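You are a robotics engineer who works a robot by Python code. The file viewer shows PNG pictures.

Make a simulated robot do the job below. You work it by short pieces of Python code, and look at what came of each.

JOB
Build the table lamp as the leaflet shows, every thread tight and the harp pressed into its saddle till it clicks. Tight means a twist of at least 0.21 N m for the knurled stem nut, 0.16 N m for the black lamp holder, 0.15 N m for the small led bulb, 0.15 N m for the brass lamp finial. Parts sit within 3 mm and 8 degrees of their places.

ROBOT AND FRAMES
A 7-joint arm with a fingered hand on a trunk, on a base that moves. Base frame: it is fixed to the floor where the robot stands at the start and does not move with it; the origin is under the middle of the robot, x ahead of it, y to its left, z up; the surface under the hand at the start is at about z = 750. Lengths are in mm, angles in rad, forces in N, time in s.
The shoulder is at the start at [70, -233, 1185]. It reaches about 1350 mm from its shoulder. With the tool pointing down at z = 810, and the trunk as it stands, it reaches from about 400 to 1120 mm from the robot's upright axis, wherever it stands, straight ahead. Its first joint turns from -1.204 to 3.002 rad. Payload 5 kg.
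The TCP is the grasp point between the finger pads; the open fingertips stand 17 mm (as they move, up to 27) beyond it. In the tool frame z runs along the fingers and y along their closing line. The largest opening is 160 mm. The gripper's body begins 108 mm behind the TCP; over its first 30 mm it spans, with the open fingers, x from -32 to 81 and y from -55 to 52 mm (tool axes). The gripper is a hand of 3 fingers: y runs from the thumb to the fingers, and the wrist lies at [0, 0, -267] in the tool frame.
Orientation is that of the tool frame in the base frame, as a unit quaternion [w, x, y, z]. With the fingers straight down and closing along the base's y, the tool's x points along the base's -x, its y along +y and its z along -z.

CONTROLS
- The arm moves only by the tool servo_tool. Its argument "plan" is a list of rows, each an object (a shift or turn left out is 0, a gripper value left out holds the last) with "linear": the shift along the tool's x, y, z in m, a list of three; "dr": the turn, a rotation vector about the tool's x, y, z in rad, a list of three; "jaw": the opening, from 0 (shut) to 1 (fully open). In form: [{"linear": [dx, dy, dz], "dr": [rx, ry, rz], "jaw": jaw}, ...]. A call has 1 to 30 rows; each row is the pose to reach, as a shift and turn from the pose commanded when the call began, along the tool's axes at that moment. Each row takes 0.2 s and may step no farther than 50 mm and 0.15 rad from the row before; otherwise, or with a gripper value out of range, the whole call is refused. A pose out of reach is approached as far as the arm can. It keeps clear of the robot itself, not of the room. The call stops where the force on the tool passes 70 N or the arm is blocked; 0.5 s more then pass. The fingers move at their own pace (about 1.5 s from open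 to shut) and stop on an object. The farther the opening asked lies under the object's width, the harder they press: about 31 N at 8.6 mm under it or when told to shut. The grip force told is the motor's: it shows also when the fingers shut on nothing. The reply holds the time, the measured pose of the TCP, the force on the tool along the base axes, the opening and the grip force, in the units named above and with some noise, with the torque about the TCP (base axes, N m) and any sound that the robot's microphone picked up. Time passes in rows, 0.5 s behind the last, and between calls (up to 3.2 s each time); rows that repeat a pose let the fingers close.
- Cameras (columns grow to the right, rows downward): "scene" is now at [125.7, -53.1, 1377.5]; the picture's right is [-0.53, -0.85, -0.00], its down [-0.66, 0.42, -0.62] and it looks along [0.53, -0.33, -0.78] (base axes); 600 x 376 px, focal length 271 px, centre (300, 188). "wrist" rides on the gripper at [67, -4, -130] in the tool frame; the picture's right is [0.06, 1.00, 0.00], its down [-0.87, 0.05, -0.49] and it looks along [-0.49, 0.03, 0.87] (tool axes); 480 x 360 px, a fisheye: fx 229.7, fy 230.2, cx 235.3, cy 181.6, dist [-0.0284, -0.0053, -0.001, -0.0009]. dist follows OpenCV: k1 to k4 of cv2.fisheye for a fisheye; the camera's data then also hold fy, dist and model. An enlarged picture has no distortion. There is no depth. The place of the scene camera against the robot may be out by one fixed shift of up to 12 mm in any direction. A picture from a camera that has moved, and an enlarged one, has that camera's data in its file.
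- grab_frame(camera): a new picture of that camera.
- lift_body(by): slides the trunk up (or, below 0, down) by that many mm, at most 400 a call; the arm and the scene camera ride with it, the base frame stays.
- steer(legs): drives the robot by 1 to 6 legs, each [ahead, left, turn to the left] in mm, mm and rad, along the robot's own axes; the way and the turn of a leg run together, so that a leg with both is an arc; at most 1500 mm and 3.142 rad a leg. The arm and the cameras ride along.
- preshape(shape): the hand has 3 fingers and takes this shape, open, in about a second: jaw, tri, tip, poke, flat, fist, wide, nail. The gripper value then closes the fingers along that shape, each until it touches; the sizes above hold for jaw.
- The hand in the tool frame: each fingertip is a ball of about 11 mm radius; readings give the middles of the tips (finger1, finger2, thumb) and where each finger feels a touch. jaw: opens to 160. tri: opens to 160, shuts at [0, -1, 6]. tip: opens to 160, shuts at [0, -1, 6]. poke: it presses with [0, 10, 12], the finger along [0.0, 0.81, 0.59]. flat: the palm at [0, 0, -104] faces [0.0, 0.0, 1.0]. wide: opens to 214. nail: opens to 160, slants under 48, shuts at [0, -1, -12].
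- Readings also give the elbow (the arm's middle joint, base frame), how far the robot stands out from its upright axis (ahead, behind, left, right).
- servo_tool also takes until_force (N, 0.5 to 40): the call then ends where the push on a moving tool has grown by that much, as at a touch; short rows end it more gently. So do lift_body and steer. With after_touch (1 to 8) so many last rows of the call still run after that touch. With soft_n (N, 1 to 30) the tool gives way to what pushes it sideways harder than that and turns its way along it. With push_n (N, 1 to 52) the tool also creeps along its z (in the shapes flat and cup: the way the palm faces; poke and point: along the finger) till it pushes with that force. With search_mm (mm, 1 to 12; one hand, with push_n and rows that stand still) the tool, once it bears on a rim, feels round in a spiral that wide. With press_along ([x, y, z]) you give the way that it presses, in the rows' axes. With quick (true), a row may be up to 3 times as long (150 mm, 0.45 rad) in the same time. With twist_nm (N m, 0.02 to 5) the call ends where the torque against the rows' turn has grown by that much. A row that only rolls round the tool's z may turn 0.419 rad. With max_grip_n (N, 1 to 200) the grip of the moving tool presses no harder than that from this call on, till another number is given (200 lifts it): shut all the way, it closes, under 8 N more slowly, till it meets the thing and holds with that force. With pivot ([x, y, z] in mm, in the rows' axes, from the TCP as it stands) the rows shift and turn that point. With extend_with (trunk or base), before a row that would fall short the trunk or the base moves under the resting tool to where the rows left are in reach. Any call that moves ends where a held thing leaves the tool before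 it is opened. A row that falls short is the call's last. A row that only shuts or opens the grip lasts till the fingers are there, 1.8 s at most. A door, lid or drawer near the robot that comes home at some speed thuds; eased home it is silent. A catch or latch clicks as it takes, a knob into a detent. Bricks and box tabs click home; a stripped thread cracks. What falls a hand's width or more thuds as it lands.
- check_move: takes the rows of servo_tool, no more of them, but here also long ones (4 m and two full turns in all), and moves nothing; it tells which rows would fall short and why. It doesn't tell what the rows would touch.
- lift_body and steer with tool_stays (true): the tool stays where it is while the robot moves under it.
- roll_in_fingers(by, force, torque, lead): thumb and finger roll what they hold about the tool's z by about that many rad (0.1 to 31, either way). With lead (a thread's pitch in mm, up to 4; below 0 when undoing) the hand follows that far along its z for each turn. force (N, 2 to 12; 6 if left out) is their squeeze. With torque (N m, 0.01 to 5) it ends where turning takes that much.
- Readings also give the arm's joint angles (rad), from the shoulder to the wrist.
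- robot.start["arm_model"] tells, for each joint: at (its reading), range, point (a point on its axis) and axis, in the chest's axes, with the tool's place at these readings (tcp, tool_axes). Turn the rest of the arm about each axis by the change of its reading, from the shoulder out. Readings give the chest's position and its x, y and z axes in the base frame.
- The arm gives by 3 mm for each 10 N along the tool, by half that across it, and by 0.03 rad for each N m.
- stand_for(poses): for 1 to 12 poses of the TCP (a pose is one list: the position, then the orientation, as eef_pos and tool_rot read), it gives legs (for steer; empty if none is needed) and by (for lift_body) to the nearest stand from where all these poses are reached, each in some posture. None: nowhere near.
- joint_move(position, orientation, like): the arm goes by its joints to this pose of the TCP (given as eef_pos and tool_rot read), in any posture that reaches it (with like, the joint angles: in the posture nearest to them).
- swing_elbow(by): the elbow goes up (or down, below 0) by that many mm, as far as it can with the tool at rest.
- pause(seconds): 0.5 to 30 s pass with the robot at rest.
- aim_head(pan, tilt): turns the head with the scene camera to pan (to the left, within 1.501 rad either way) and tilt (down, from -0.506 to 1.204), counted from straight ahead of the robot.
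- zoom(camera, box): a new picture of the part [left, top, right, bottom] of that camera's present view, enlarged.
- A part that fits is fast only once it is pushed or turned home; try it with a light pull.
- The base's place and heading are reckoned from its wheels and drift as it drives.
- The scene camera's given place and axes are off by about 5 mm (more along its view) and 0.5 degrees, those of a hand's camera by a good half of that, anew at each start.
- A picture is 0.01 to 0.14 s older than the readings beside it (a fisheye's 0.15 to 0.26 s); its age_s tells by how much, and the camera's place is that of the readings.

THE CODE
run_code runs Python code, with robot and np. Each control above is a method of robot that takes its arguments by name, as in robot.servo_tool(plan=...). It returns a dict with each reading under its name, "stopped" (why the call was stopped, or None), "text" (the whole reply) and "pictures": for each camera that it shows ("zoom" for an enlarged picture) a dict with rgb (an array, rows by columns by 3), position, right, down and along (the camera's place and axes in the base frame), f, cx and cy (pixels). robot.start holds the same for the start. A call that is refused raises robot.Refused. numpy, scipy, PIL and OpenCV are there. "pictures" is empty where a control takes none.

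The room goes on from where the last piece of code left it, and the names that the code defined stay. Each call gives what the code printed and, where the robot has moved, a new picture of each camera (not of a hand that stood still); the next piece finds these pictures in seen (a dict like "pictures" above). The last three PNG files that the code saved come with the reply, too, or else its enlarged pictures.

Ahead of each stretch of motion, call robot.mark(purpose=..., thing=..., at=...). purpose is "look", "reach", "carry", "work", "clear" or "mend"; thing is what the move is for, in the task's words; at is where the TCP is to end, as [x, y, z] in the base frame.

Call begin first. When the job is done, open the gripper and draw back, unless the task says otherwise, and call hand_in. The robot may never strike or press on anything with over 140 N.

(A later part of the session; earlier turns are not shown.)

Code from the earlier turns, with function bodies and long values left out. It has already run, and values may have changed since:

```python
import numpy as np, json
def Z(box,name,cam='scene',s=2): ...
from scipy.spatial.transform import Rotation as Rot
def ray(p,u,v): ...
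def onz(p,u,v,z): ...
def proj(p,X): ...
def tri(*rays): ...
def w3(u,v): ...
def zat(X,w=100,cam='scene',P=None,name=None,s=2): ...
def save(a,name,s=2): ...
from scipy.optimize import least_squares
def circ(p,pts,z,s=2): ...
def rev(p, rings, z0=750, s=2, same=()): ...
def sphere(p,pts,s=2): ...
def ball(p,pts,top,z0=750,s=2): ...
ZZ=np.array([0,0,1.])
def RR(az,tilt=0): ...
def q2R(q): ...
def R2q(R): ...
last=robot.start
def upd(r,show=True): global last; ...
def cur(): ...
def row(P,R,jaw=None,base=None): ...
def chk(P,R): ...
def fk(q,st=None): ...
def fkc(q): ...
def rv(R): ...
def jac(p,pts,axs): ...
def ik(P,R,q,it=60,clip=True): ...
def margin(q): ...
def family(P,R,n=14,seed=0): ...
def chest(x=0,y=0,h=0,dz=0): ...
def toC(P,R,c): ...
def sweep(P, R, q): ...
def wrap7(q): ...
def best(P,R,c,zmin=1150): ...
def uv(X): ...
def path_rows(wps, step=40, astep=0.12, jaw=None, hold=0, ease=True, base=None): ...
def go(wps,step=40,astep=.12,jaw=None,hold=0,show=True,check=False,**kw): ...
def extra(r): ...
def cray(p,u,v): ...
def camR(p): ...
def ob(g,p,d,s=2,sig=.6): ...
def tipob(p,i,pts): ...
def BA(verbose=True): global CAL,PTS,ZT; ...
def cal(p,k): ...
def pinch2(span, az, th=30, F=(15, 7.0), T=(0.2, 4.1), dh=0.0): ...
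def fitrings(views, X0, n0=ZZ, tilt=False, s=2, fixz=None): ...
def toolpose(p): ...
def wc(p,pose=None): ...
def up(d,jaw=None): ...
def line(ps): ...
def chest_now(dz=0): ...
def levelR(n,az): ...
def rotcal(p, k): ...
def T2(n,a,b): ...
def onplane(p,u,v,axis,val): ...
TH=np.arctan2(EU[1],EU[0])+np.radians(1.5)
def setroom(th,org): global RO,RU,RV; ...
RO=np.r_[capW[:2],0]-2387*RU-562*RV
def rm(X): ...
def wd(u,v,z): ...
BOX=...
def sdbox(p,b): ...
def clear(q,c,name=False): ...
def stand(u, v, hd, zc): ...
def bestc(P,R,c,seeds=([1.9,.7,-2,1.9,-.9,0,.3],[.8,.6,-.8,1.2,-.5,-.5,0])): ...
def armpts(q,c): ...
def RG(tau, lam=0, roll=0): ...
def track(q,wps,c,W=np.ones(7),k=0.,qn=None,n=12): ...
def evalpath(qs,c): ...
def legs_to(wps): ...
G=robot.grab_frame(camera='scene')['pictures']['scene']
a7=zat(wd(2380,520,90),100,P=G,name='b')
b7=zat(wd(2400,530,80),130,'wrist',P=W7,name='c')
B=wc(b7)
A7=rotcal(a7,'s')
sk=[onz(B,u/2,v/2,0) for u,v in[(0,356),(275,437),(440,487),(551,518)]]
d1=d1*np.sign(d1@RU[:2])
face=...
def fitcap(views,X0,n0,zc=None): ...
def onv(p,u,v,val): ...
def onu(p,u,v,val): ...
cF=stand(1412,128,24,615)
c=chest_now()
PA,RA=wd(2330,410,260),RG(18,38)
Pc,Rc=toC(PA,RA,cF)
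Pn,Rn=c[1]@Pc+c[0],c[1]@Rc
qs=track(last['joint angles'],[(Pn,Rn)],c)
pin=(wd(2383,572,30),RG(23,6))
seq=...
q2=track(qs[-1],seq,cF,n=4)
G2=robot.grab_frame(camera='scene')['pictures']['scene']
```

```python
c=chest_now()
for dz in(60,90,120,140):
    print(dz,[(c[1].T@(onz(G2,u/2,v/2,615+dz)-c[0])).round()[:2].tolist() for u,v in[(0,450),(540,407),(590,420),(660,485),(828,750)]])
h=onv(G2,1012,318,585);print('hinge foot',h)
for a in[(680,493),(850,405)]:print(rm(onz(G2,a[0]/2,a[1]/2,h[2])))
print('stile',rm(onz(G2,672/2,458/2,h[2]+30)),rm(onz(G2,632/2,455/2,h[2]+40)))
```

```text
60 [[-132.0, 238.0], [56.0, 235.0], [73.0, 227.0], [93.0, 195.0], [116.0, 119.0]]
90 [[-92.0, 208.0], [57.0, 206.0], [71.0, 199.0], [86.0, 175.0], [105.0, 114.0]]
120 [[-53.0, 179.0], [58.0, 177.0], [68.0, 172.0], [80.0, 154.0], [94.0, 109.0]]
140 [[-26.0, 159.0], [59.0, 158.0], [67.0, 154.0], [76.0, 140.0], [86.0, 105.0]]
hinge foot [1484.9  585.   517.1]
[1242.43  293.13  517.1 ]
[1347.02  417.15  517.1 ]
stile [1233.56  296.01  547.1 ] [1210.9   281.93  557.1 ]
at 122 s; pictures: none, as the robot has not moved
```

```python
SASH=np.array([[1225,285],[1485,585.]])
cF=stand(1450,88,25,615);c=chest_now()
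Pc,Rc=toC(PA,RA,cF);Pn,Rn=c[1]@Pc+c[0],c[1]@Rc
qs=track(last['joint angles'],[(Pn,Rn)],c);print(rm(Pn),qs[-1],evalpath(qs,c))
q2=track(qs[-1],seq,cF,n=4)
for q in q2[::4]:print(q,round(margin(q),2),clear(q,cF,True),rm(armpts(q,cF)[11,:3]).round())
ev=evalpath(q2,cF);print(ev)
if ev[0]>.08 and ev[2][0]>30:
    r=upd(robot.aim_head(pan=0.0,tilt=0.6),False)
    r=go([(Pn,Rn)],check=True)
    r=upd(robot.steer(legs=legs_to([(1450,88,25)])));extra(r)
    print(rm(np.r_[r['robot x, y, heading'][:2],0]),np.degrees(r['robot x, y, heading'][2]-TH),rm(np.array(r['eef_pos'])))
    G=robot.grab_frame(camera='scene')['pictures']['scene']
    a8=zat(wd(2380,520,90),110,P=G,name='b')
    W8=robot.grab_frame(camera='wrist')['pictures']['wrist']
    b8=zat(wd(2400,560,60),170,'wrist',P=W8,name='c')
```

```text
[2120.28  314.12  255.32] [ 0.51 -0.03 -0.13  1.81 -0.61 -1.61  1.07] (0.37, (75, 'floor'), (75, 'floor'))
[ 0.51 -0.03 -0.13  1.81 -0.61 -1.61  1.07] 0.37 (62, 'tray') [1879.   61.  148.]
[ 0.68 -0.26  0.1   1.46 -0.58 -1.68  0.96] 0.15 (58, 'tray') [1888.  192.  218.]
[ 0.74 -0.26  0.16  1.21 -0.54 -1.62  0.95] 0.14 (53, 'tray') [1907.  203.  241.]
[ 0.77 -0.21  0.1   0.91 -0.48 -1.38  0.94] 0.19 (23, 'bar') [1932.  186.  249.]
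[ 0.89 -0.17 -0.1   0.71 -0.38 -1.62  1.01] 0.23 (36, 'tray') [1978.  189.  299.]
[ 0.76 -0.2  -0.03  1.29 -0.48 -1.75  1.01] 0.2 (50, 'tray') [1927.  183.  243.]
[ 0.51 -0.03 -0.14  1.81 -0.57 -1.61  1.04] 0.37 (62, 'tray') [1879.   58.  147.]
(0.14, (23, 'bar'), (36, 'tray'))
t 126.1 stop None pos [-572.9, -1529.9, 256.5] az 317.0 tilt -17.9 roll 37.5 F [-1.2, 0.1, -0.2] T [-0.01, 0.0, -0.01] gap 37.3 grip 0.1
     {'fingertips': [[14.8, 29.9, 5.6], [-15.4, 29.2, 5.9], [-0.2, -30.6, 5.4]], 'joint angles': [0.518, -0.026, -0.152, 1.808, -0.579, -1.616, 1.066], 'elbow': [-531.7, -962.3, 145.2], "joints allow a turn about the tool's z of": [3.316, -4.712]}
t 128.1 stop None pos [-651.4, -1743.3, 257.3] az 315.3 tilt -18.0 roll 37.6 F [-0.5, 0.0, 0.2] T [0.02, 0.01, -0.02] gap 37.3 grip 0.1
     {'fingertips': [[14.8, 29.9, 5.6], [-15.4, 29.2, 5.9], [-0.2, -30.6, 5.4]], 'joint angles': [0.518, -0.026, -0.152, 1.808, -0.579, -1.616, 1.066], 'elbow': [-591.5, -1176.7, 148.8]}
[]
[1443.79   88.13    0.  ] 25.175767384950756 [2327.44  408.57  257.3 ]
at 128 s; pictures: scene, wrist, b.png, c.png
```

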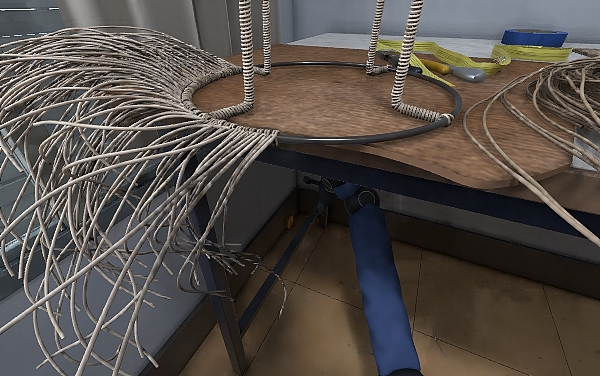

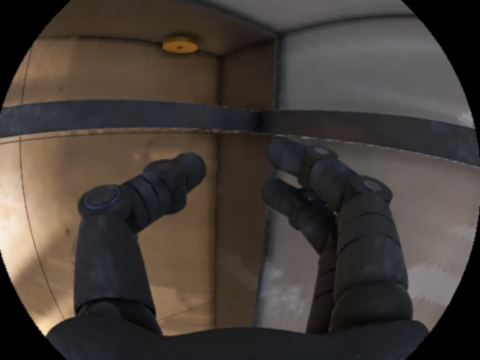

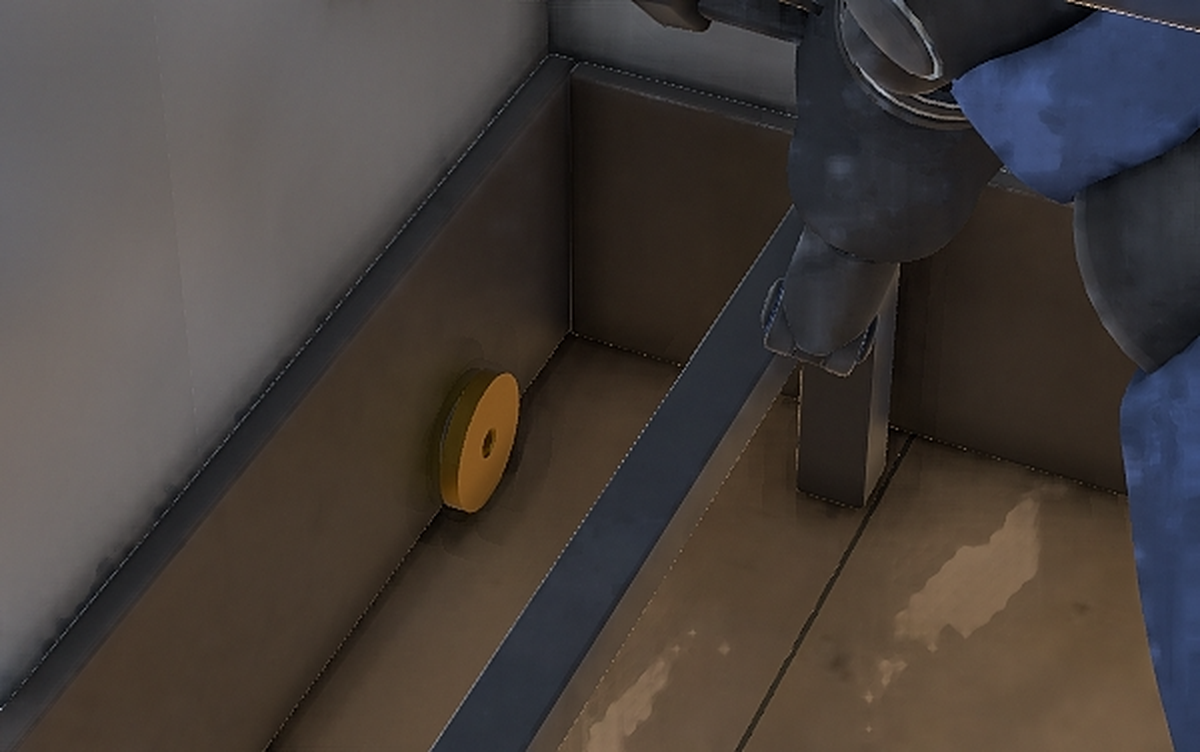

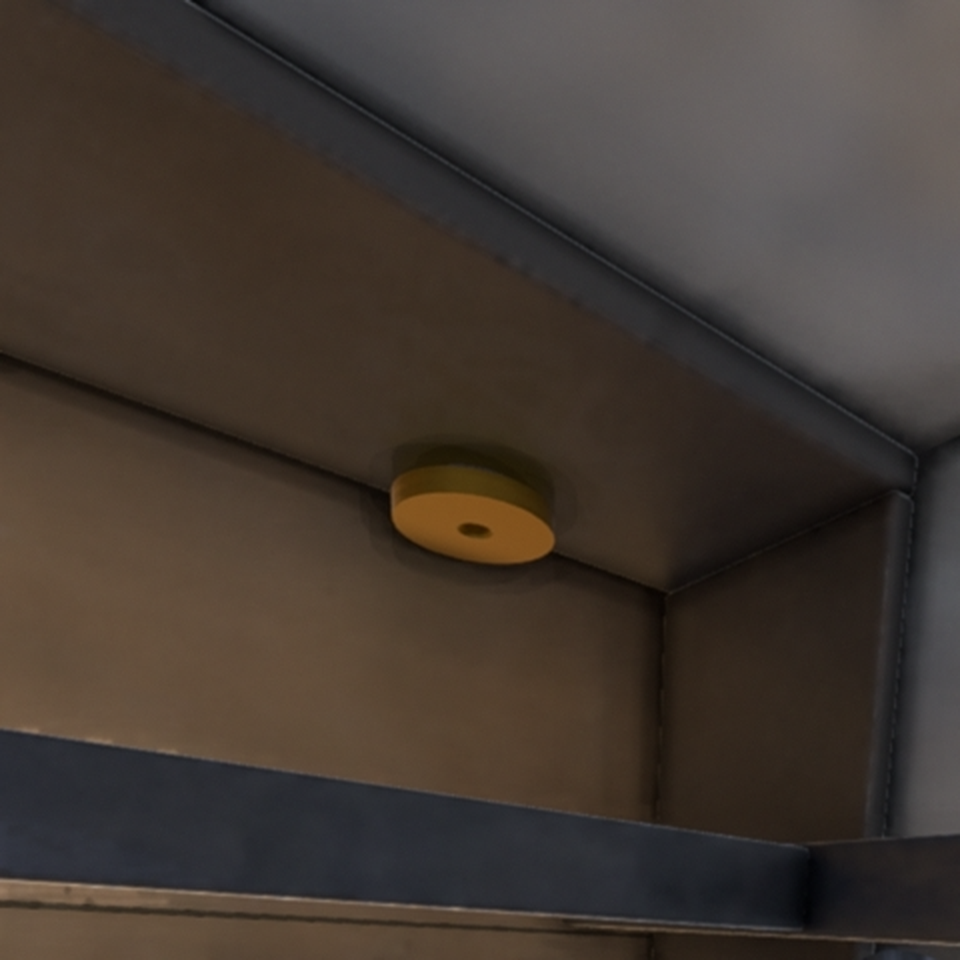

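```python
B=wc(b8)
sk=[onz(B,u/2,v/2,0) for u,v in[(0,353),(200,425),(385,492),(560,553),(667,594)]]
c1,d1=line(sk);d1=d1*np.sign(d1@RU[:2]);print('wall dir',np.degrees(np.arctan2(d1[1],d1[0])),np.degrees(TH),rm(np.array(sk)))
face=[(58.1,0,[(391,516),(402,500),(430,492),(470,493),(510,502),(540,520),(555,540),(545,556),(510,564),(470,562),(430,549),(402,533)]),(58.1,7.2,[(398,476),(430,465),(470,466),(510,477),(540,495)])]
X,n,e=fitcap([(B,face)],wd(2387,575,29),RV,29);print(rm(X),n@RU,n@RV,n[2],e);CAPX=X
vs=rm(np.array(sk))[:,1].mean()
print('skirt top',onv(B,895,490,vs),onv(B,350,170,vs),'wall',rm(onz(B,915/2,457/2,138)),rm(onz(B,190/2,0,138)))
print('bar',[rm(onz(B,u/2,v/2,163)).round(1) for u,v in[(0,729),(400,790),(808,847),(0,878),(808,927)]])
print(fitcap([(rotcal(a8,'s'),[(58.1,0,[(505,373),(518,385),(519,420),(508,465),(490,500),(470,513),(459,497),(460,460),(472,415),(488,385)])])],wd(2387,575,29),RV,29)[0].round(1),X.round(1))
```

```text
wall dir -134.2376966842142 -134.55341047542493 [[2246.47  593.92    0.  ]
 [2298.06  594.21    0.  ]
 [2358.91  594.41    0.  ]
 [2433.37  595.59    0.  ]
 [2490.43  594.91    0.  ]]
[2382.12  579.96   29.13] -0.01044296763373647 0.9998323868076142 -0.01503804234566537 0.49
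skirt top [2491.2  594.6  137.7] [2306.   594.6  139. ] wall [2499.84  607.87  138.  ] [2276.92  607.95  138.  ]
bar [array([2236.3,  464.1,  163. ]), array([2306.3,  464.2,  163. ]), array([2436.7,  466. ,  163. ]), array([2234.1,  438.4,  163. ]), array([2439.5,  440.9,  163. ])]
[ -579.3 -1903.     29. ] [ -567.6 -1902.5    29.1]
at 128 s; pictures: none, as the robot has not moved
```

```python
VS=594.8
def gapR(tau,lam,dx=15.,span=77.):
    d=np.array([dx,np.sqrt(span**2-dx**2),1.]);d/=np.linalg.norm(d);e=np.array([0,0,-1.]);e-=d*(e@d);e/=np.linalg.norm(e)
    t,l=np.radians(tau),np.radians(lam);U=np.cos(l)*RU+np.sin(l)*ZZ;Zl=np.cos(l)*ZZ-np.sin(l)*RU;E=np.cos(t)*Zl-np.sin(t)*RV
    return np.stack([U,E,np.cross(U,E)],1)@np.stack([d,e,np.cross(d,e)],0)
MP=np.array([7.5,-.8,5.7])
def gp(u,w,zz,tau,lam):
    R=gapR(tau,lam);return wd(u,VS-w,zz)-R@MP,R
cN=chest_now()
wps=[gp(2355,85,235,24,22),gp(2368,34,185,24,10)]
wps2=[gp(2375,28,120,23.5,6),gp(2378,22,82,23,5)]
qs=track(last['joint angles'],wps+wps2+[gp(2382,14,29,23,5)],cN,n=3)
for q in qs[::3]:print(q,round(margin(q),2),clear(q,cN,True),rm(armpts(q,cN)[11,:3]).round())
r=go(wps,step=25,astep=.09,jaw=72/160,check=True,until_force=8);print(rm(np.array(r['elbow'])),r['chest position'])
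if not r['stopped']:
    r=go(wps2,step=20,check=True,until_force=5);print(rm(np.array(r['elbow'])),r['chest position'])
a8=zat(wd(2380,540,110),110,P=G,name='b')
b8=Z([130,40,350,230],'c','wrist')
```

```text
[ 0.52 -0.03 -0.15  1.81 -0.58 -1.62  1.07] 0.38 (64, 'tray') [1878.   56.  146.]
[ 0.65 -0.25  0.07  1.52 -0.48 -1.64  1.06] 0.15 (62, 'tray') [1872.  182.  202.]
[ 0.75 -0.3   0.16  1.25 -0.43 -1.64  1.05] 0.1 (55, 'tray') [1897.  219.  247.]
[ 0.76 -0.28  0.17  1.11 -0.42 -1.57  1.05] 0.13 (47, 'rleg') [1907.  210.  249.]
[ 0.77 -0.26  0.16  1.03 -0.4  -1.51  1.05] 0.14 (42, 'rleg') [1915.  203.  249.]
[ 0.77 -0.23  0.12  0.92 -0.38 -1.4   1.04] 0.17 (24, 'bar') [1923.  192.  247.]
t 137.6 stop None pos [-577.3, -1870.8, 186.8] az 304.8 tilt -25.5 roll 6.1 F [0.2, -0.3, 0.6] T [0.03, -0.01, -0.01] gap 71.5 grip 0.1
     {'fingertips': [[15.1, 46.3, 5.7], [-15.3, 46.5, 5.9], [0.5, -48.4, 4.8]], 'joint angles': [0.799, -0.302, -0.061, 1.19, 0.894, -1.635, -0.058], 'elbow': [-486.0, -1318.7, 271.5], "joints allow a turn about the tool's z of": [0.698, -0.175]}
[1908.83  228.55  271.5 ] [-264.7, -890.6, 614.5]
would fall short: row 1, 2, 3, 4, 5, 6, 7 (row 1: the arm would meet the robot's body; short by 7.0 mm and 0.0 rad; another posture of the arm reaches the last pose; with extend_with the robot looks for a place from which the rows are in reach)
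fingertips at the last pose, as now bent (base frame): [[-604.0, -1927.0, 85.0], [-620.0, -1905.0, 73.0], [-535.0, -1862.0, 78.0]]
Traceback (most recent call last):
  File "code84", line 17, in <module>
    r=go(wps2,step=20,check=True,until_force=5);print(rm(np.array(r['elbow'])),r['chest position'])
  File "code22", line 29, in go
    print(t);raise RuntimeError('short')
             ^^^^^^^^^^^^^^^^^^^^^^^^^^^
RuntimeError: short
at 138 s; pictures: scene, wrist
```

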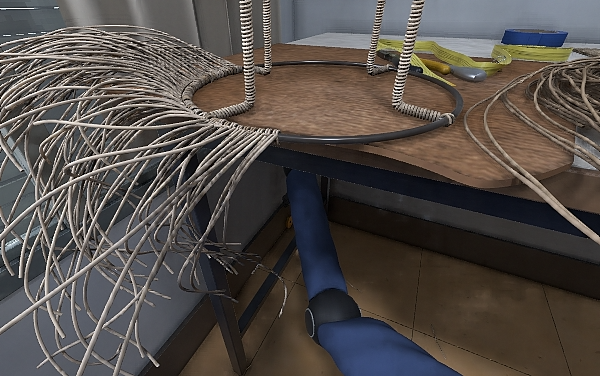

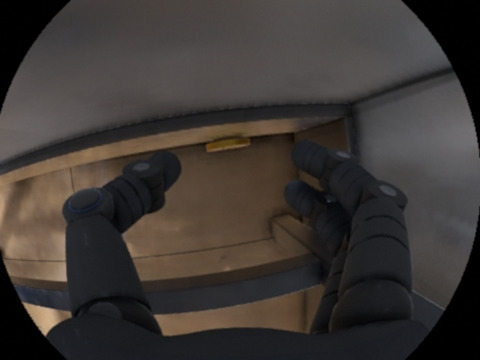

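```python
cN=chest_now();q0=np.array(last['joint angles']);p,R,_,_=fkc(q0)
print(rm(np.array(last['eef_pos'])))
for q in sweep(p,R,q0):
    if margin(q)>0:print(q,round(margin(q),2),clear(q,cN,True),rm(armpts(q,cN)[11,:3]).round(),'J5',rm(armpts(q,cN)[17,:3]).round())
```

```text
[2366.31  550.83  186.8 ]
[ 0.8  -0.3  -0.06  1.19  0.89 -1.64 -0.06] 0.1 (52, 'tray') [1905.  234.  268.] J5 [2226.  472.  414.]
[ 0.78 -0.3  -0.05  1.21  0.78 -1.64  0.04] 0.1 (53, 'tray') [1902.  230.  261.] J5 [2225.  464.  410.]
[ 0.77 -0.3  -0.04  1.23  0.67 -1.64  0.14] 0.1 (54, 'tray') [1899.  227.  256.] J5 [2225.  455.  406.]
[ 0.76 -0.3  -0.03  1.25  0.56 -1.64  0.24] 0.11 (55, 'tray') [1896.  225.  251.] J5 [2226.  447.  402.]
[ 0.75 -0.3  -0.02  1.26  0.45 -1.64  0.33] 0.11 (56, 'tray') [1893.  223.  247.] J5 [2227.  439.  399.]
[ 0.74 -0.3   0.    1.27  0.33 -1.64  0.43] 0.11 (56, 'tray') [1891.  221.  245.] J5 [2229.  431.  396.]
[ 0.74 -0.3   0.02  1.28  0.22 -1.64  0.52] 0.11 (57, 'tray') [1890.  220.  243.] J5 [2232.  423.  393.]
[ 0.74 -0.3   0.04  1.28  0.11 -1.64  0.62] 0.1 (57, 'tray') [1889.  219.  241.] J5 [2236.  416.  390.]
[ 0.74 -0.3   0.06  1.28 -0.01 -1.64  0.71] 0.1 (57, 'tray') [1889.  219.  241.] J5 [2241.  408.  388.]
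[ 0.74 -0.3   0.08  1.28 -0.12 -1.64  0.8 ] 0.1 (57, 'tray') [1889.  218.  241.] J5 [2246.  401.  385.]
[ 0.74 -0.3   0.11  1.27 -0.24 -1.64  0.9 ] 0.1 (57, 'tray') [1891.  218.  242.] J5 [2252.  395.  384.]
[ 0.75 -0.3   0.13  1.27 -0.35 -1.64  0.99] 0.1 (56, 'tray') [1893.  219.  244.] J5 [2258.  389.  382.]
[ 0.75 -0.3   0.15  1.26 -0.46 -1.64  1.09] 0.1 (56, 'tray') [1896.  219.  247.] J5 [2265.  383.  381.]
[ 0.76 -0.3   0.17  1.24 -0.58 -1.64  1.18] 0.11 (55, 'tray') [1900.  219.  250.] J5 [2273.  379.  381.]
[ 0.77 -0.29  0.19  1.23 -0.69 -1.64  1.28] 0.11 (54, 'tray') [1905.  219.  254.] J5 [2280.  374.  380.]
[ 0.79 -0.29  0.21  1.21 -0.8  -1.64  1.38] 0.11 (53, 'tray') [1911.  218.  258.] J5 [2289.  371.  381.]
[ 0.8  -0.28  0.22  1.19 -0.91 -1.63  1.48] 0.12 (51, 'tray') [1917.  218.  263.] J5 [2298.  368.  381.]
[ 0.81 -0.28  0.23  1.16 -1.01 -1.63  1.58] 0.12 (49, 'tray') [1924.  216.  269.] J5 [2307.  365.  383.]
[ 0.83 -0.27  0.24  1.14 -1.12 -1.62  1.68] 0.13 (48, 'tray') [1933.  214.  275.] J5 [2316.  364.  385.]
[ 0.85 -0.25  0.23  1.11 -1.22 -1.61  1.78] 0.15 (46, 'tray') [1942.  211.  281.] J5 [2325.  363.  388.]
[ 0.87 -0.24  0.22  1.08 -1.31 -1.58  1.89] 0.15 (43, 'tray') [1953.  206.  287.] J5 [2335.  362.  392.]
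[ 0.88 -0.21  0.19  1.05 -1.4  -1.55  1.99] 0.07 (41, 'tray') [1964.  198.  293.] J5 [2343.  363.  397.]
[ 0.9  -0.18  0.13  1.03 -1.46 -1.49  2.09] 0.01 (38, 'tray') [1978.  187.  299.] J5 [2351.  363.  404.]
[ 0.82 -0.31 -0.06  1.17  1.   -1.63 -0.16] 0.09 (50, 'tray') [1909.  238.  275.] J5 [2228.  480.  419.]
[ 0.83 -0.31 -0.06  1.14  1.11 -1.62 -0.26] 0.09 (49, 'tray') [1912.  243.  283.] J5 [2231.  488.  424.]
[ 0.85 -0.32 -0.05  1.11  1.21 -1.61 -0.36] 0.08 (48, 'tray') [1915.  250.  292.] J5 [2235.  495.  429.]
[ 0.87 -0.34 -0.02  1.08  1.3  -1.59 -0.47] 0.07 (47, 'tray') [1917.  257.  302.] J5 [2240.  502.  435.]
[ 0.89 -0.35  0.02  1.05  1.39 -1.56 -0.57] 0.05 (45, 'tray') [1917.  267.  313.] J5 [2245.  507.  442.]
[ 0.92 -0.38  0.08  1.03  1.45 -1.51 -0.67] 0.02 (43, 'wall') [1915.  279.  326.] J5 [2250.  511.  450.]
at 138 s; pictures: none, as the robot has not moved
```

```python
Pnow,Rnow=cur()
seq=wps2+[gp(2382,14,29,23,5),gp(2375,72,29,0,0),gp(2375,40,120,23,6),gp(2355,85,235,24,22),(wd(2300,380,250),RG(18,38))]
for st in[(1444,88,31),(1444,88,34),(1428,88,32),(1428,88,36)]:
    c=stand(*st,615);q1=track(q0,[(Pnow,Rnow)],c)[-1];qs=track(q1,seq,c,n=3)
    print(st,evalpath(qs,c),'J2',[round(float(q[1]),2) for q in qs[::3]],'J5',[round(float(q[4]),2) for q in qs[::3]],'J4',[round(float(q[3]),2) for q in qs[::3]])
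```

```text
(1444, 88, 31) (0.09, (19, 'wall'), (34, 'tray')) J2 [-0.19, -0.25, -0.28, -0.31, -0.14, -0.24, -0.08, 0.28] J5 [0.92, 0.86, 0.82, 0.74, 0.99, 0.98, 1.1, 1.08] J4 [1.27, 1.12, 1.05, 0.95, 0.7, 1.12, 1.52, 1.92]
(1444, 88, 34) (0.13, (18, 'wall'), (31, 'tray')) J2 [-0.14, -0.2, -0.23, -0.27, -0.08, -0.18, -0.02, 0.33] J5 [0.93, 0.88, 0.85, 0.77, 1.01, 1.01, 1.11, 1.08] J4 [1.3, 1.17, 1.09, 1.0, 0.76, 1.16, 1.55, 1.95]
(1428, 88, 32) (0.11, (18, 'wall'), (54, 'tray')) J2 [-0.19, -0.24, -0.26, -0.29, -0.13, -0.22, -0.08, 0.26] J5 [0.9, 0.85, 0.8, 0.72, 0.96, 0.96, 1.08, 1.08] J4 [1.24, 1.09, 1.01, 0.91, 0.65, 1.09, 1.49, 1.89]
(1428, 88, 36) (0.17, (17, 'wall'), (47, 'tray')) J2 [-0.11, -0.17, -0.2, -0.24, -0.05, -0.15, -0.0, 0.32] J5 [0.92, 0.87, 0.84, 0.76, 1.0, 0.99, 1.09, 1.07] J4 [1.29, 1.15, 1.07, 0.98, 0.74, 1.14, 1.54, 1.93]
at 138 s; pictures: none, as the robot has not moved
```

```python
r=upd(robot.steer(legs=legs_to([(1428,88,37)]),tool_stays=True));extra(r)
cN=chest_now();print(rm(np.r_[r['robot x, y, heading'][:2],0]),np.degrees(r['robot x, y, heading'][2]-TH),rm(np.array(r['eef_pos'])),clear(np.array(r['joint angles']),cN,True))
b9=Z([150,80,370,260],'c','wrist')
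```

```text
t 140.2 stop None pos [-580.8, -1870.5, 186.7] az 304.7 tilt -25.6 roll 5.8 F [-0.3, -0.2, 0.4] T [-0.02, -0.02, -0.02] gap 71.5 grip 0.0
     {'fingertips': [[15.1, 46.3, 5.7], [-15.3, 46.5, 5.9], [0.5, -48.4, 4.8]], 'joint angles': [0.766, -0.091, 0.023, 1.309, 0.946, -1.735, -0.079], 'elbow': [-497.1, -1333.1, 238.9]}
[]
[1428.73   88.74    0.  ] 36.69221906708031 [2368.55  548.12  186.7 ] (45, 'tray')
at 140 s; pictures: scene, wrist, c.png
```

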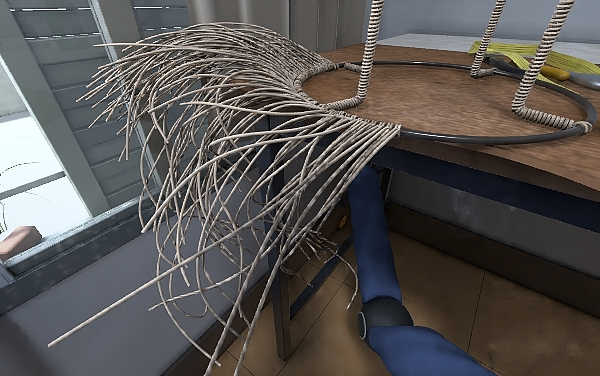

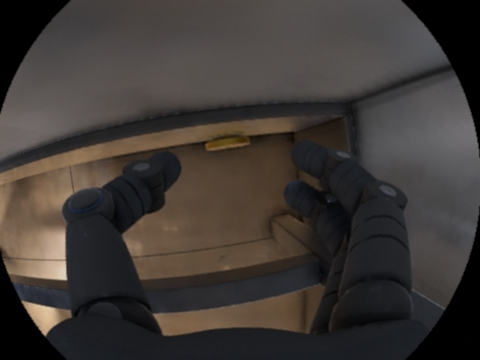

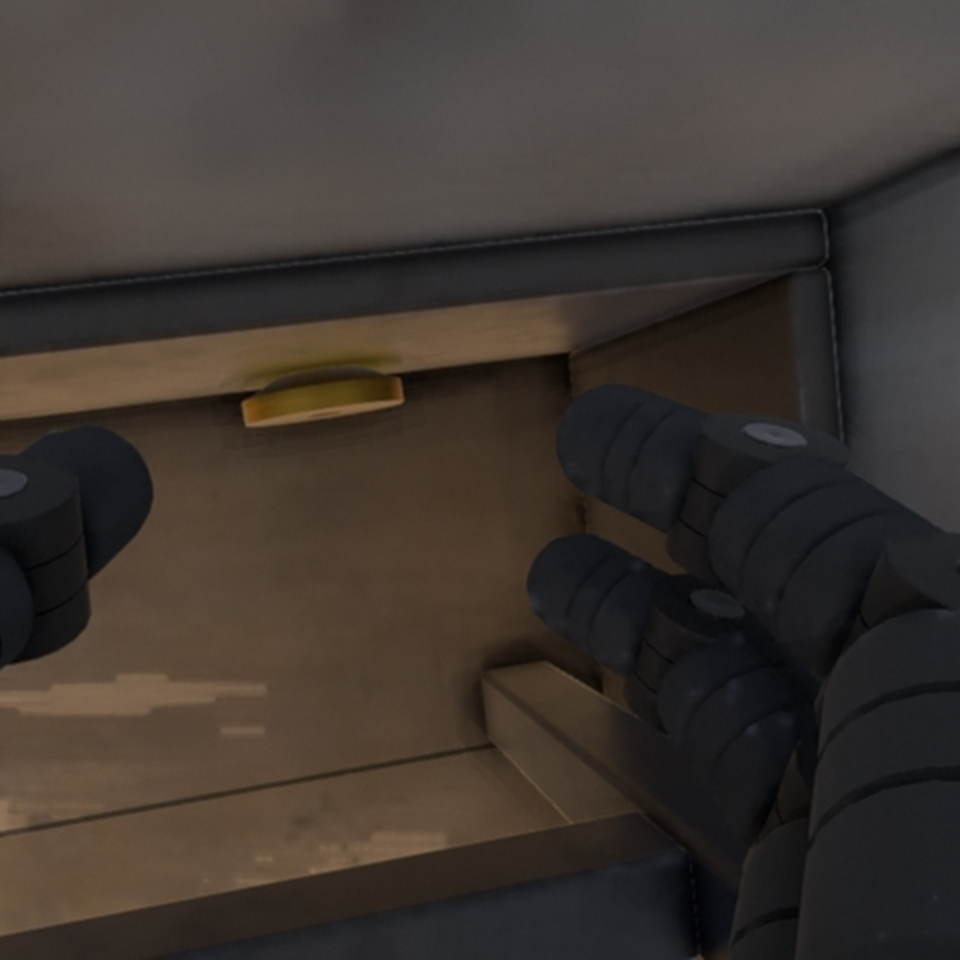

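```python
B=wc(b9)
sk=rm(np.array([onz(B,u/2,v/2,0) for u,v in[(0,421),(200,398),(450,367),(568,353)]]));print(sk)
ends=rm(np.array([onz(B,u/2,v/2,29) for u,v in[(245,425),(404,399),(242,402),(402,377)]]));print(ends)
print('top',[rm(onz(B,u/2,v/2,138)).round(1) for u,v in[(0,356),(800,270),(0,293),(820,210)]],'bar',[rm(onz(B,u/2,v/2,163)).round(1) for u,v in[(200,955),(688,850)]])
VS=sk[:,1].mean();UC=ends[:,0].mean();print(VS,UC,'flat face w',VS-ends[:2,1])
BOX['skirt'][0][1]=VS
wps2=[gp(UC-7,30,120,23.5,6),gp(UC-4,24,80,23,5)]
r=go(wps2,step=20,check=True,until_force=5);cN=chest_now();print(rm(np.array(r['elbow'])),clear(np.array(r['joint angles']),cN,True))
b9=Z([140,90,350,240],'c','wrist')
G=robot.grab_frame(camera='scene')['pictures']['scene'];a8=zat(wd(2380,540,110),110,P=G,name='b')
```

```text
[[2262.24  591.04    0.  ]
 [2338.49  590.69    0.  ]
 [2440.26  591.12    0.  ]
 [2490.92  591.07    0.  ]]
[[2354.11  576.31   29.  ]
 [2413.61  578.58   29.  ]
 [2354.2   584.63   29.  ]
 [2413.88  586.68   29.  ]]
top [array([2301.1,  591.5,  138. ]), array([2495.3,  590.9,  138. ]), array([2303.3,  605.2,  138. ]), array([2502.,  605.,  138.])] bar [array([2327.5,  459.2,  163. ]), array([2438.1,  461. ,  163. ])]
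590.9791621380951 2383.9502966567106 flat face w [14.67 12.4 ]
t 144.9 stop None pos [-583.0, -1885.2, 81.5] az 305.1 tilt -23.7 roll 1.3 F [-0.5, -0.2, 1.2] T [-0.02, -0.01, 0.0] gap 71.5 grip 0.2
     {'fingertips': [[15.1, 46.3, 5.7], [-15.3, 46.5, 5.9], [0.5, -48.4, 4.8]], 'joint angles': [0.789, -0.182, 0.239, 1.107, 0.848, -1.56, -0.126], 'elbow': [-455.9, -1341.2, 252.4], "joints allow a turn about the tool's z of": [4.189, -6.283]}
[1903.74  265.78  252.4 ] (44, 'rleg')
at 145 s; pictures: scene, wrist, c.png, b.png
```

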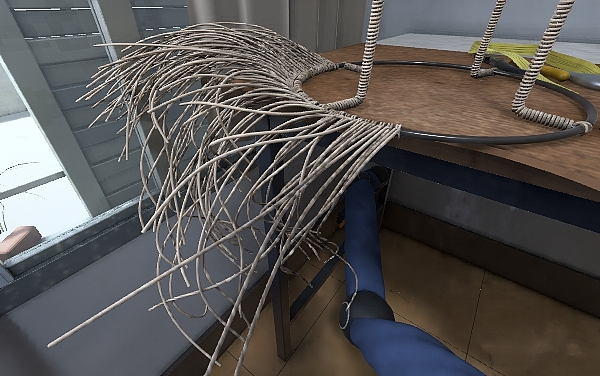

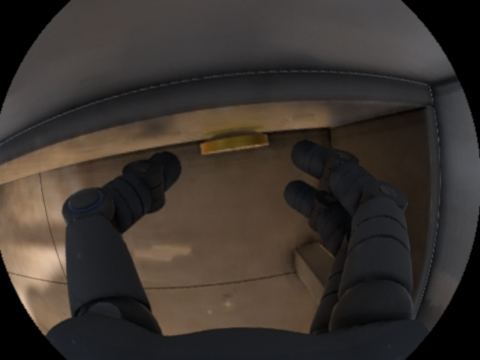

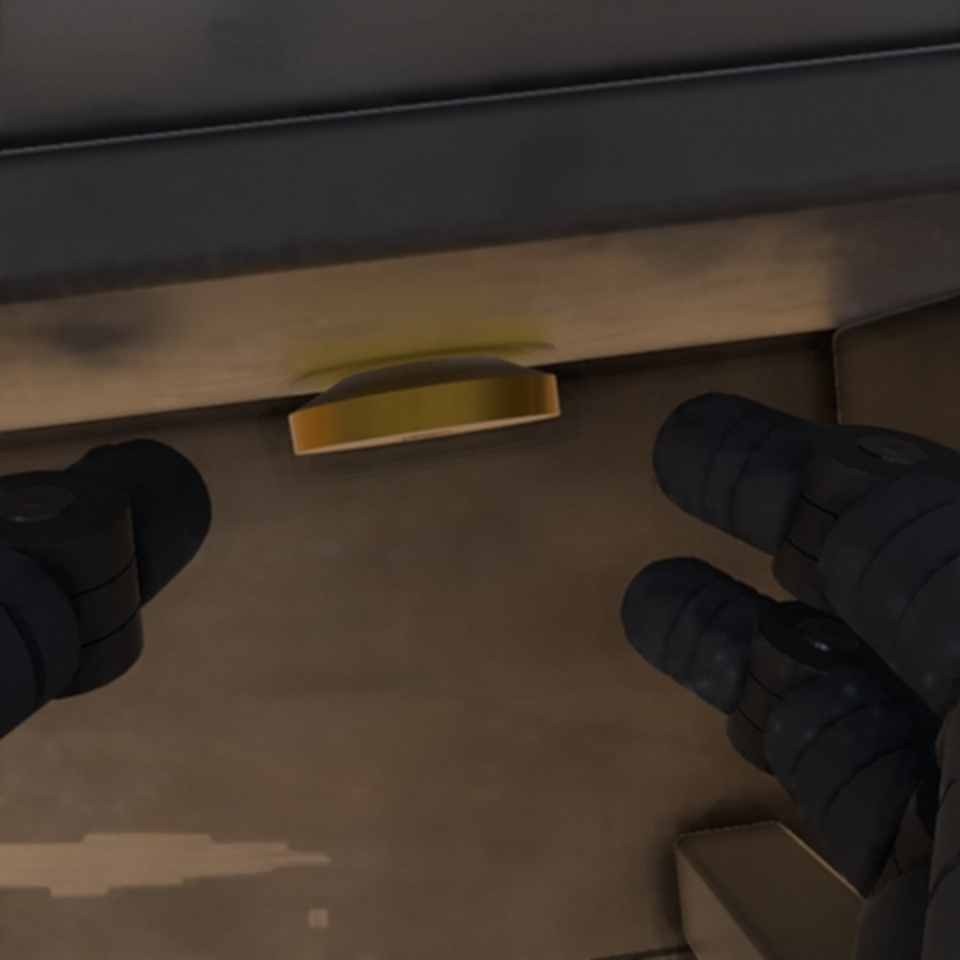

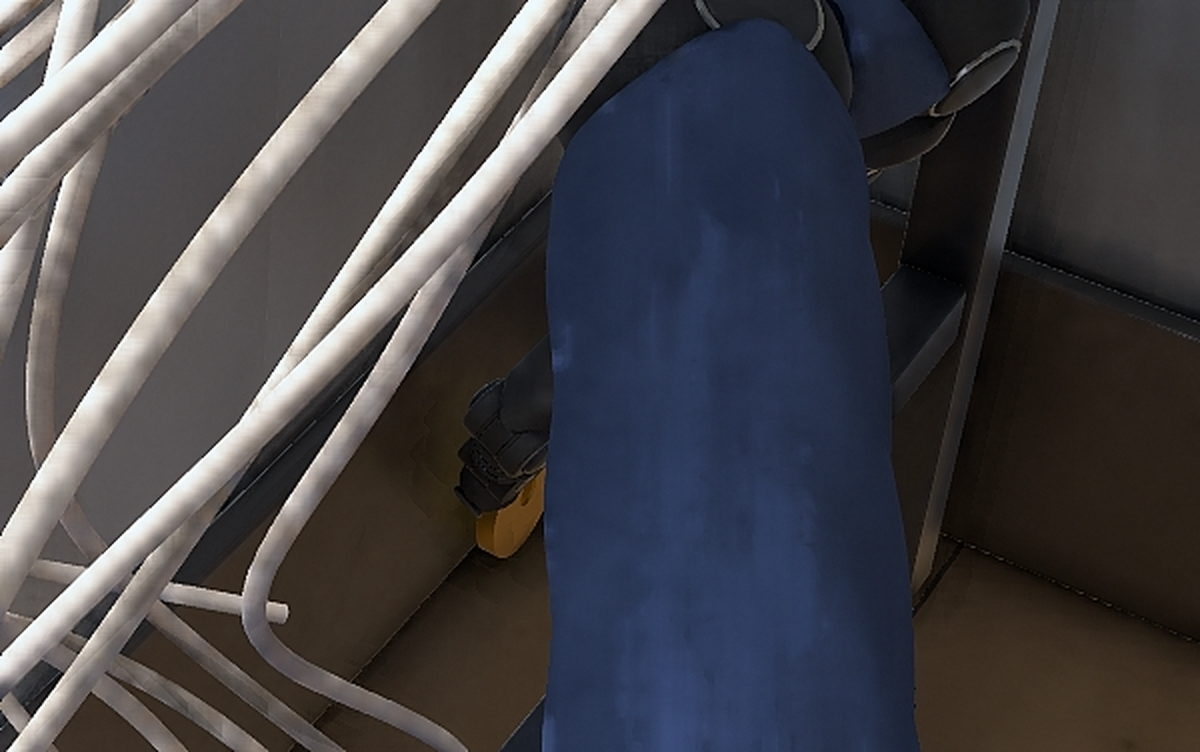

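```python
B=wc(b9)
sk=rm(np.array([onz(B,u/2,v/2,0) for u,v in[(0,431),(250,401),(600,358),(833,330)]]));print(sk)
for zc in(29,32):
    ends=rm(np.array([onz(B,u/2,v/2,zc) for u,v in[(295,454),(560,414),(289,417),(555,376)]]));print(ends,np.linalg.norm(ends[0]-ends[1]))
print('cam',rm(B['position']))
ends=rm(np.array([onz(B,u/2,v/2,31) for u,v in[(295,454),(560,414),(289,417),(555,376)]]))
VS=sk[:,1].mean();UC=ends[:,0].mean();print(VS,UC,'flat w',VS-ends[:2,1],'dome edge w',VS-ends[2:,1])
P,R=cur();print('tips',[rm(P+R@np.array(t)).round(1) for t in last['fingertips']])
```

```text
[[2282.72  589.75    0.  ]
 [2344.2   589.65    0.  ]
 [2432.37  589.77    0.  ]
 [2492.45  589.69    0.  ]]
[[2356.09  574.61   29.  ]
 [2414.94  576.16   29.  ]
 [2355.91  582.67   29.  ]
 [2414.73  584.49   29.  ]] 58.86699347629385
[[2356.37  574.53   32.  ]
 [2414.33  576.06   32.  ]
 [2356.19  582.47   32.  ]
 [2414.12  584.26   32.  ]] 57.98144602554949
cam [2374.57  569.36  228.43]
589.7140063777429 2385.3056976056973 flat w [15.16 13.62] dome edge w [7.17 5.38]
tips [array([2429. ,  564.4,   83.4]), array([2424.5,  537. ,   71. ]), array([2333.5,  567.9,   76.2])]
at 145 s; pictures: none, as the robot has not moved
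```

```python
def gp2(u,w,zz,tau,lam,yaw=1.3):
    R=Rot.from_rotvec(ZZ*np.radians(yaw)).as_matrix()@gapR(tau,lam);return wd(u,VS-w,zz)-R@MP,R
r=go([gp2(UC-1,17,52,23,4.5),gp2(UC,13.3,30,23,4)],step=10,check=True,until_force=3,hold=1)
P,R=cur();print('tips',[(rm(P+R@np.array(t))*[1,-1,1]+[0,VS,0]).round(1) for t in last['fingertips']])
b9=Z([140,110,350,240],'c','wrist')
a8=zat(wd(2380,570,50),60,P=G,name='b')
```

```text
t 147.6 stop stopped in row 7: the force on the tool changed by as much as was asked; the commanded pose now lies on the row's line, as far along as the tool got pos [-578.4, -1894.4, 37.1] az 306.0 tilt -23.5 roll 0.2 F [-1.7, 0.2, 0.2] T [0.01, 0.03, 0.03] gap 71.4 grip 0.0
     {'fingertips': [[15.1, 46.3, 5.7], [-15.3, 46.5, 5.9], [0.5, -48.4, 4.8]], 'touch': [None, None, [6.5, -53.6, 18.2]], 'joint angles': [0.813, -0.211, 0.354, 1.005, 0.768, -1.457, -0.129], 'elbow': [-443.3, -1348.1, 260.6], "joints allow a turn about the tool's z of": [4.712, -6.283], 'stopped in row 7': "the force on the tool changed by as much as was asked; the commanded pose now lies on the row's line, as far along as the tool got"}
tips [array([2432.2,   14.8,   38.1]), array([2427.9,   42.3,   25.7]), array([2336.6,   12.8,   32.7])]
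at 148 s; pictures: scene, wrist, c.png, b.png
```

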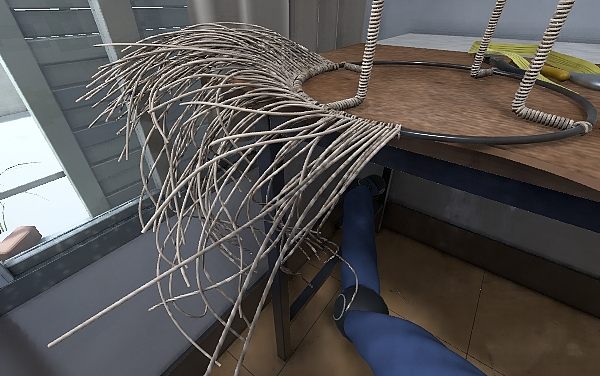

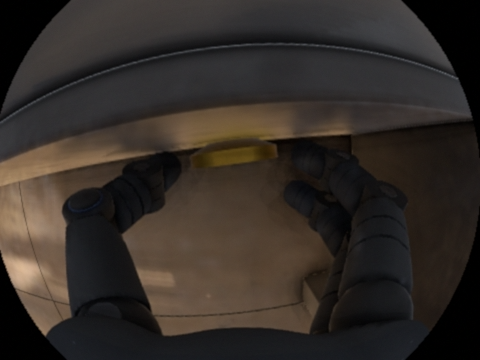

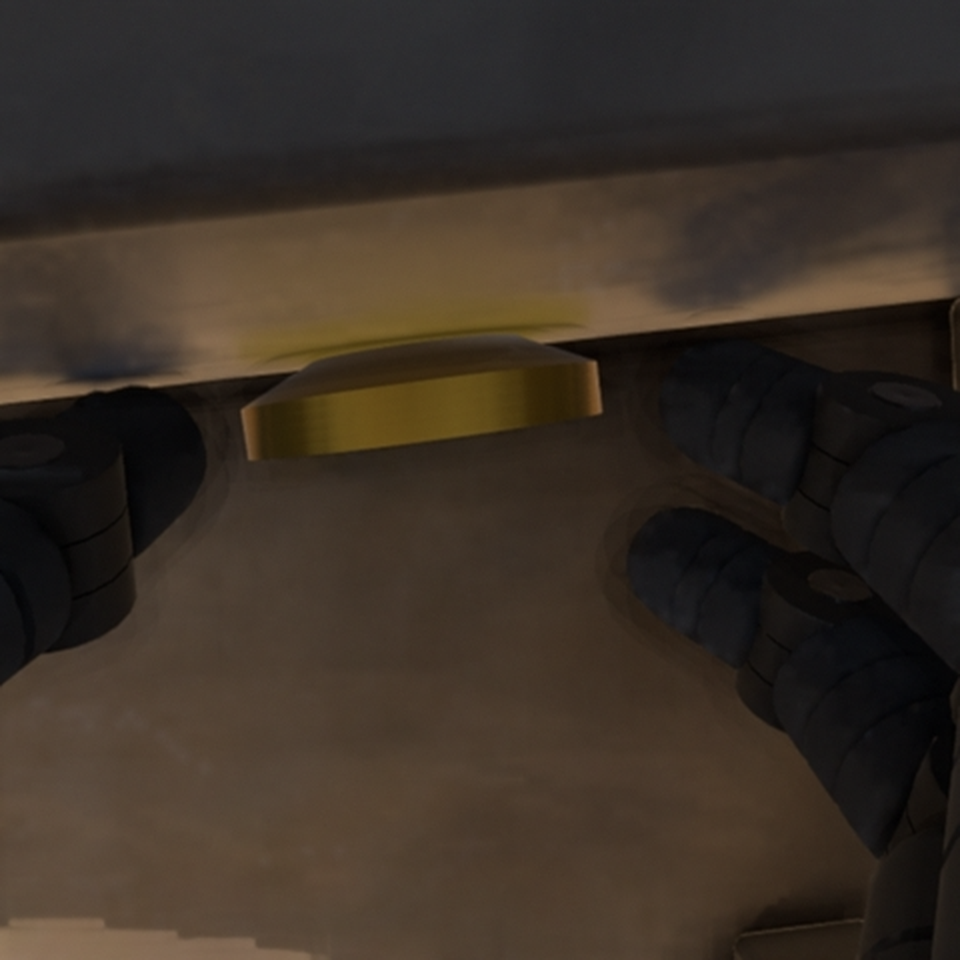

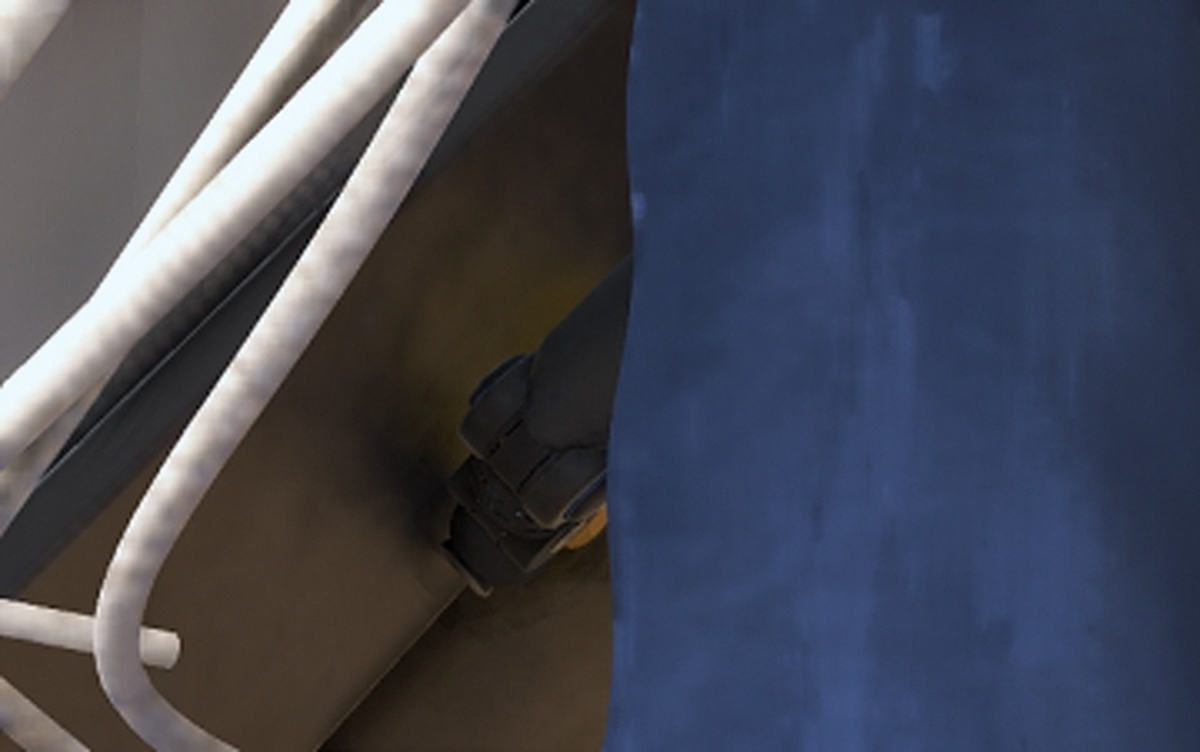

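```python
B=wc(b9)
for zc in(27,29,31,33):
    ends=rm(np.array([onz(B,u/2,v/2,zc) for u,v in[(248,460),(603,414),(242,410),(597,361)]]));print(zc,ends[:,0].mean().round(1),VS-ends[:,1],np.linalg.norm(ends[0]-ends[1]))
P,R=cur();print('M',rm(P+R@MP))
# tangent rays give the centre
o,d1=ray(B,245/2,435/2);o,d2=ray(B,600/2,387/2);half=np.arccos(d1@d2)/2;Cc=o+(d1+d2)/np.linalg.norm(d1+d2)*29.05/np.sin(half);print('centre',rm(Cc),VS-rm(Cc)[1])
dM=Cc-(P+R@MP);dM=dM-RV*(dM@RV)-RV*0.1;print(rm(RO+dM))
rows=[row(P+dM*.4,R,64/160),row(P+dM*.8,R,64/160),row(P+dM,R,64/160),row(P+dM,R,64/160)]
r=upd(robot.servo_tool(plan=rows))
P,R=cur();print('tips',[(rm(P+R@np.array(t))*[1,-1,1]+[0,VS,0]).round(1) for t in last['fingertips']])
b9=Z([140,110,350,240],'c','wrist')
```

```text
27 2384.6 [15.79 14.64  7.37  5.68] 60.527028441265955
29 2384.5 [15.73 14.59  7.42  5.74] 59.75662807122545
31 2384.5 [15.66 14.54  7.46  5.81] 58.9862277011854
33 2384.4 [15.6  14.5   7.51  5.88] 58.2158273311449
M [2384.62  575.76   34.87]
centre [2384.36  578.89   30.14] 10.820012990501596
[-0.26 -0.1  -4.73]
t 148.7 stop None pos [-577.5, -1894.5, 30.9] az 306.0 tilt -23.5 roll 0.2 F [-0.3, 0.6, 0.6] T [-0.02, -0.02, 0.01] gap 64.5 grip 0.0
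     {'fingertips': [[15.2, 42.6, 8.0], [-15.2, 41.9, 6.6], [0.2, -45.0, 4.5]], 'joint angles': [0.812, -0.215, 0.365, 1.0, 0.761, -1.447, -0.129], 'elbow': [-437.5, -1349.5, 261.8], "joints allow a turn about the tool's z of": [4.712, -6.283]}
tips [array([2428.2,   12.5,   29.8]), array([2422.8,   40.4,   18.9]), array([2339.3,   13.1,   26.7])]
at 149 s; pictures: scene, wrist, c.png
```

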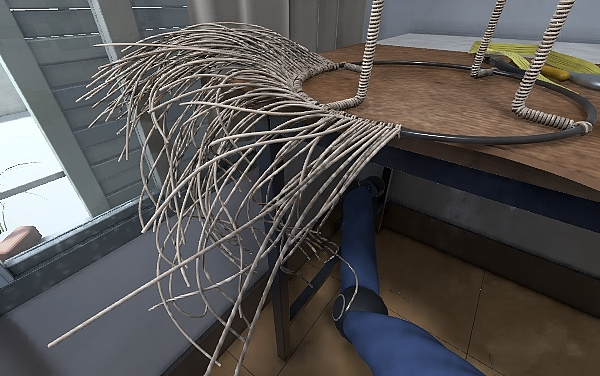

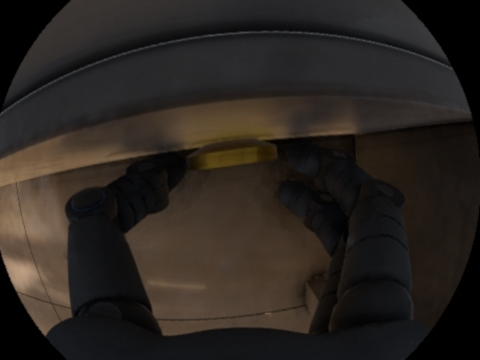

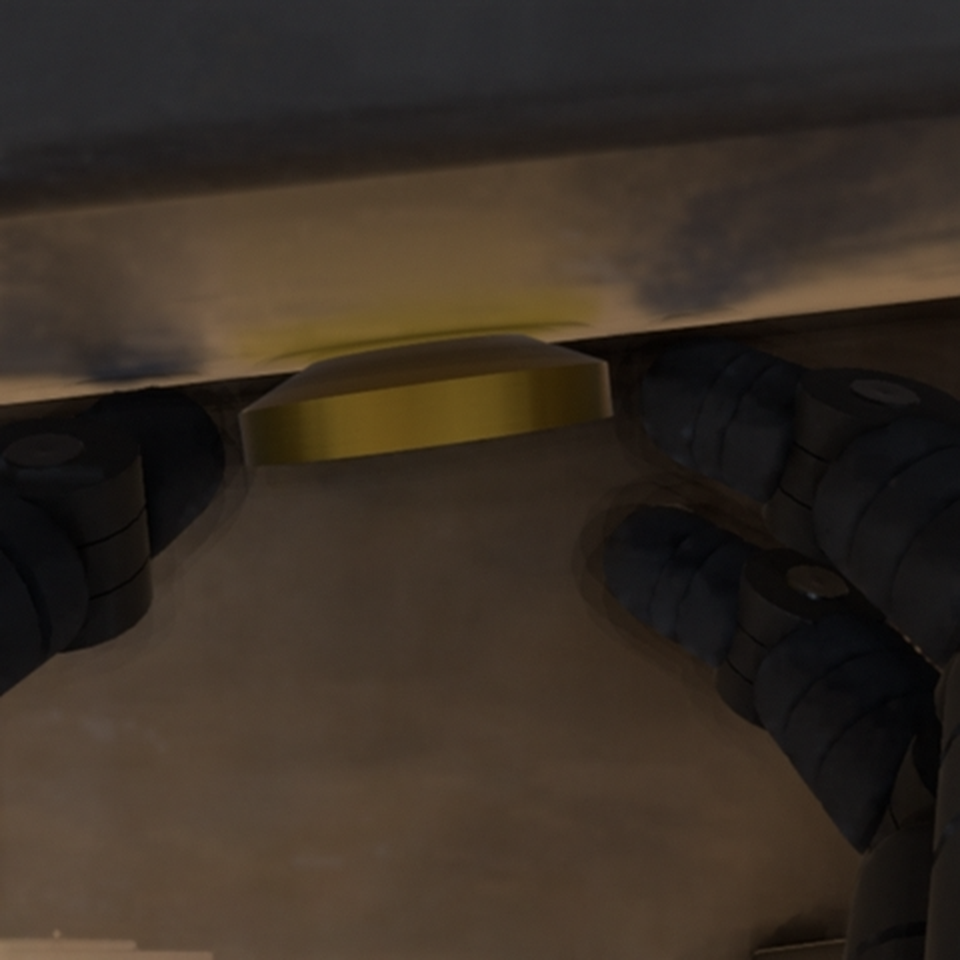

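```python
import inspect
print({k:v for k,v in last.items() if k not in ('pictures','text')})
p=robot.grab_frame(camera='wrist')
from PIL import Image
Image.fromarray(p['pictures']['wrist']['rgb']).resize((960,720)).save('w0.png')
```

```text
{'stopped': None, 'clock': 148.7, 'eef_pos': [-577.5, -1894.5, 30.9], 'tool_rot': [0.094, 0.872, -0.444, 0.181], 'force': [-0.3, 0.6, 0.6], 'wrist_torque': [-0.02, -0.02, 0.01], 'finger_gap': 64.5, 'gripper_force': 0.0, 'shape': 'jaw', 'fingertips': [[15.2, 42.6, 8.0], [-15.2, 41.9, 6.6], [0.2, -45.0, 4.5]], 'joint angles': [0.812, -0.215, 0.365, 1.0, 0.761, -1.447, -0.129], 'elbow': [-437.5, -1349.5, 261.8], "joints allow a turn about the tool's z of": [4.712, -6.283], 'trunk travel left (down, up)': [-6.0, 934.0], 'robot x, y, heading': [-248.9, -878.5, -1.709], 'stands out': [1118.0, 280.0, 280.0, 323.0], 'chest position': [-247.9, -881.1, 614.6], 'chest axes': [[-0.1384, -0.9904, -0.0052], [0.9904, -0.1384, 0.0019], [-0.0026, -0.0049, 1.0]], 'head pan, tilt': [0.002, 0.599]}
at 149 s; pictures: w0.png
```

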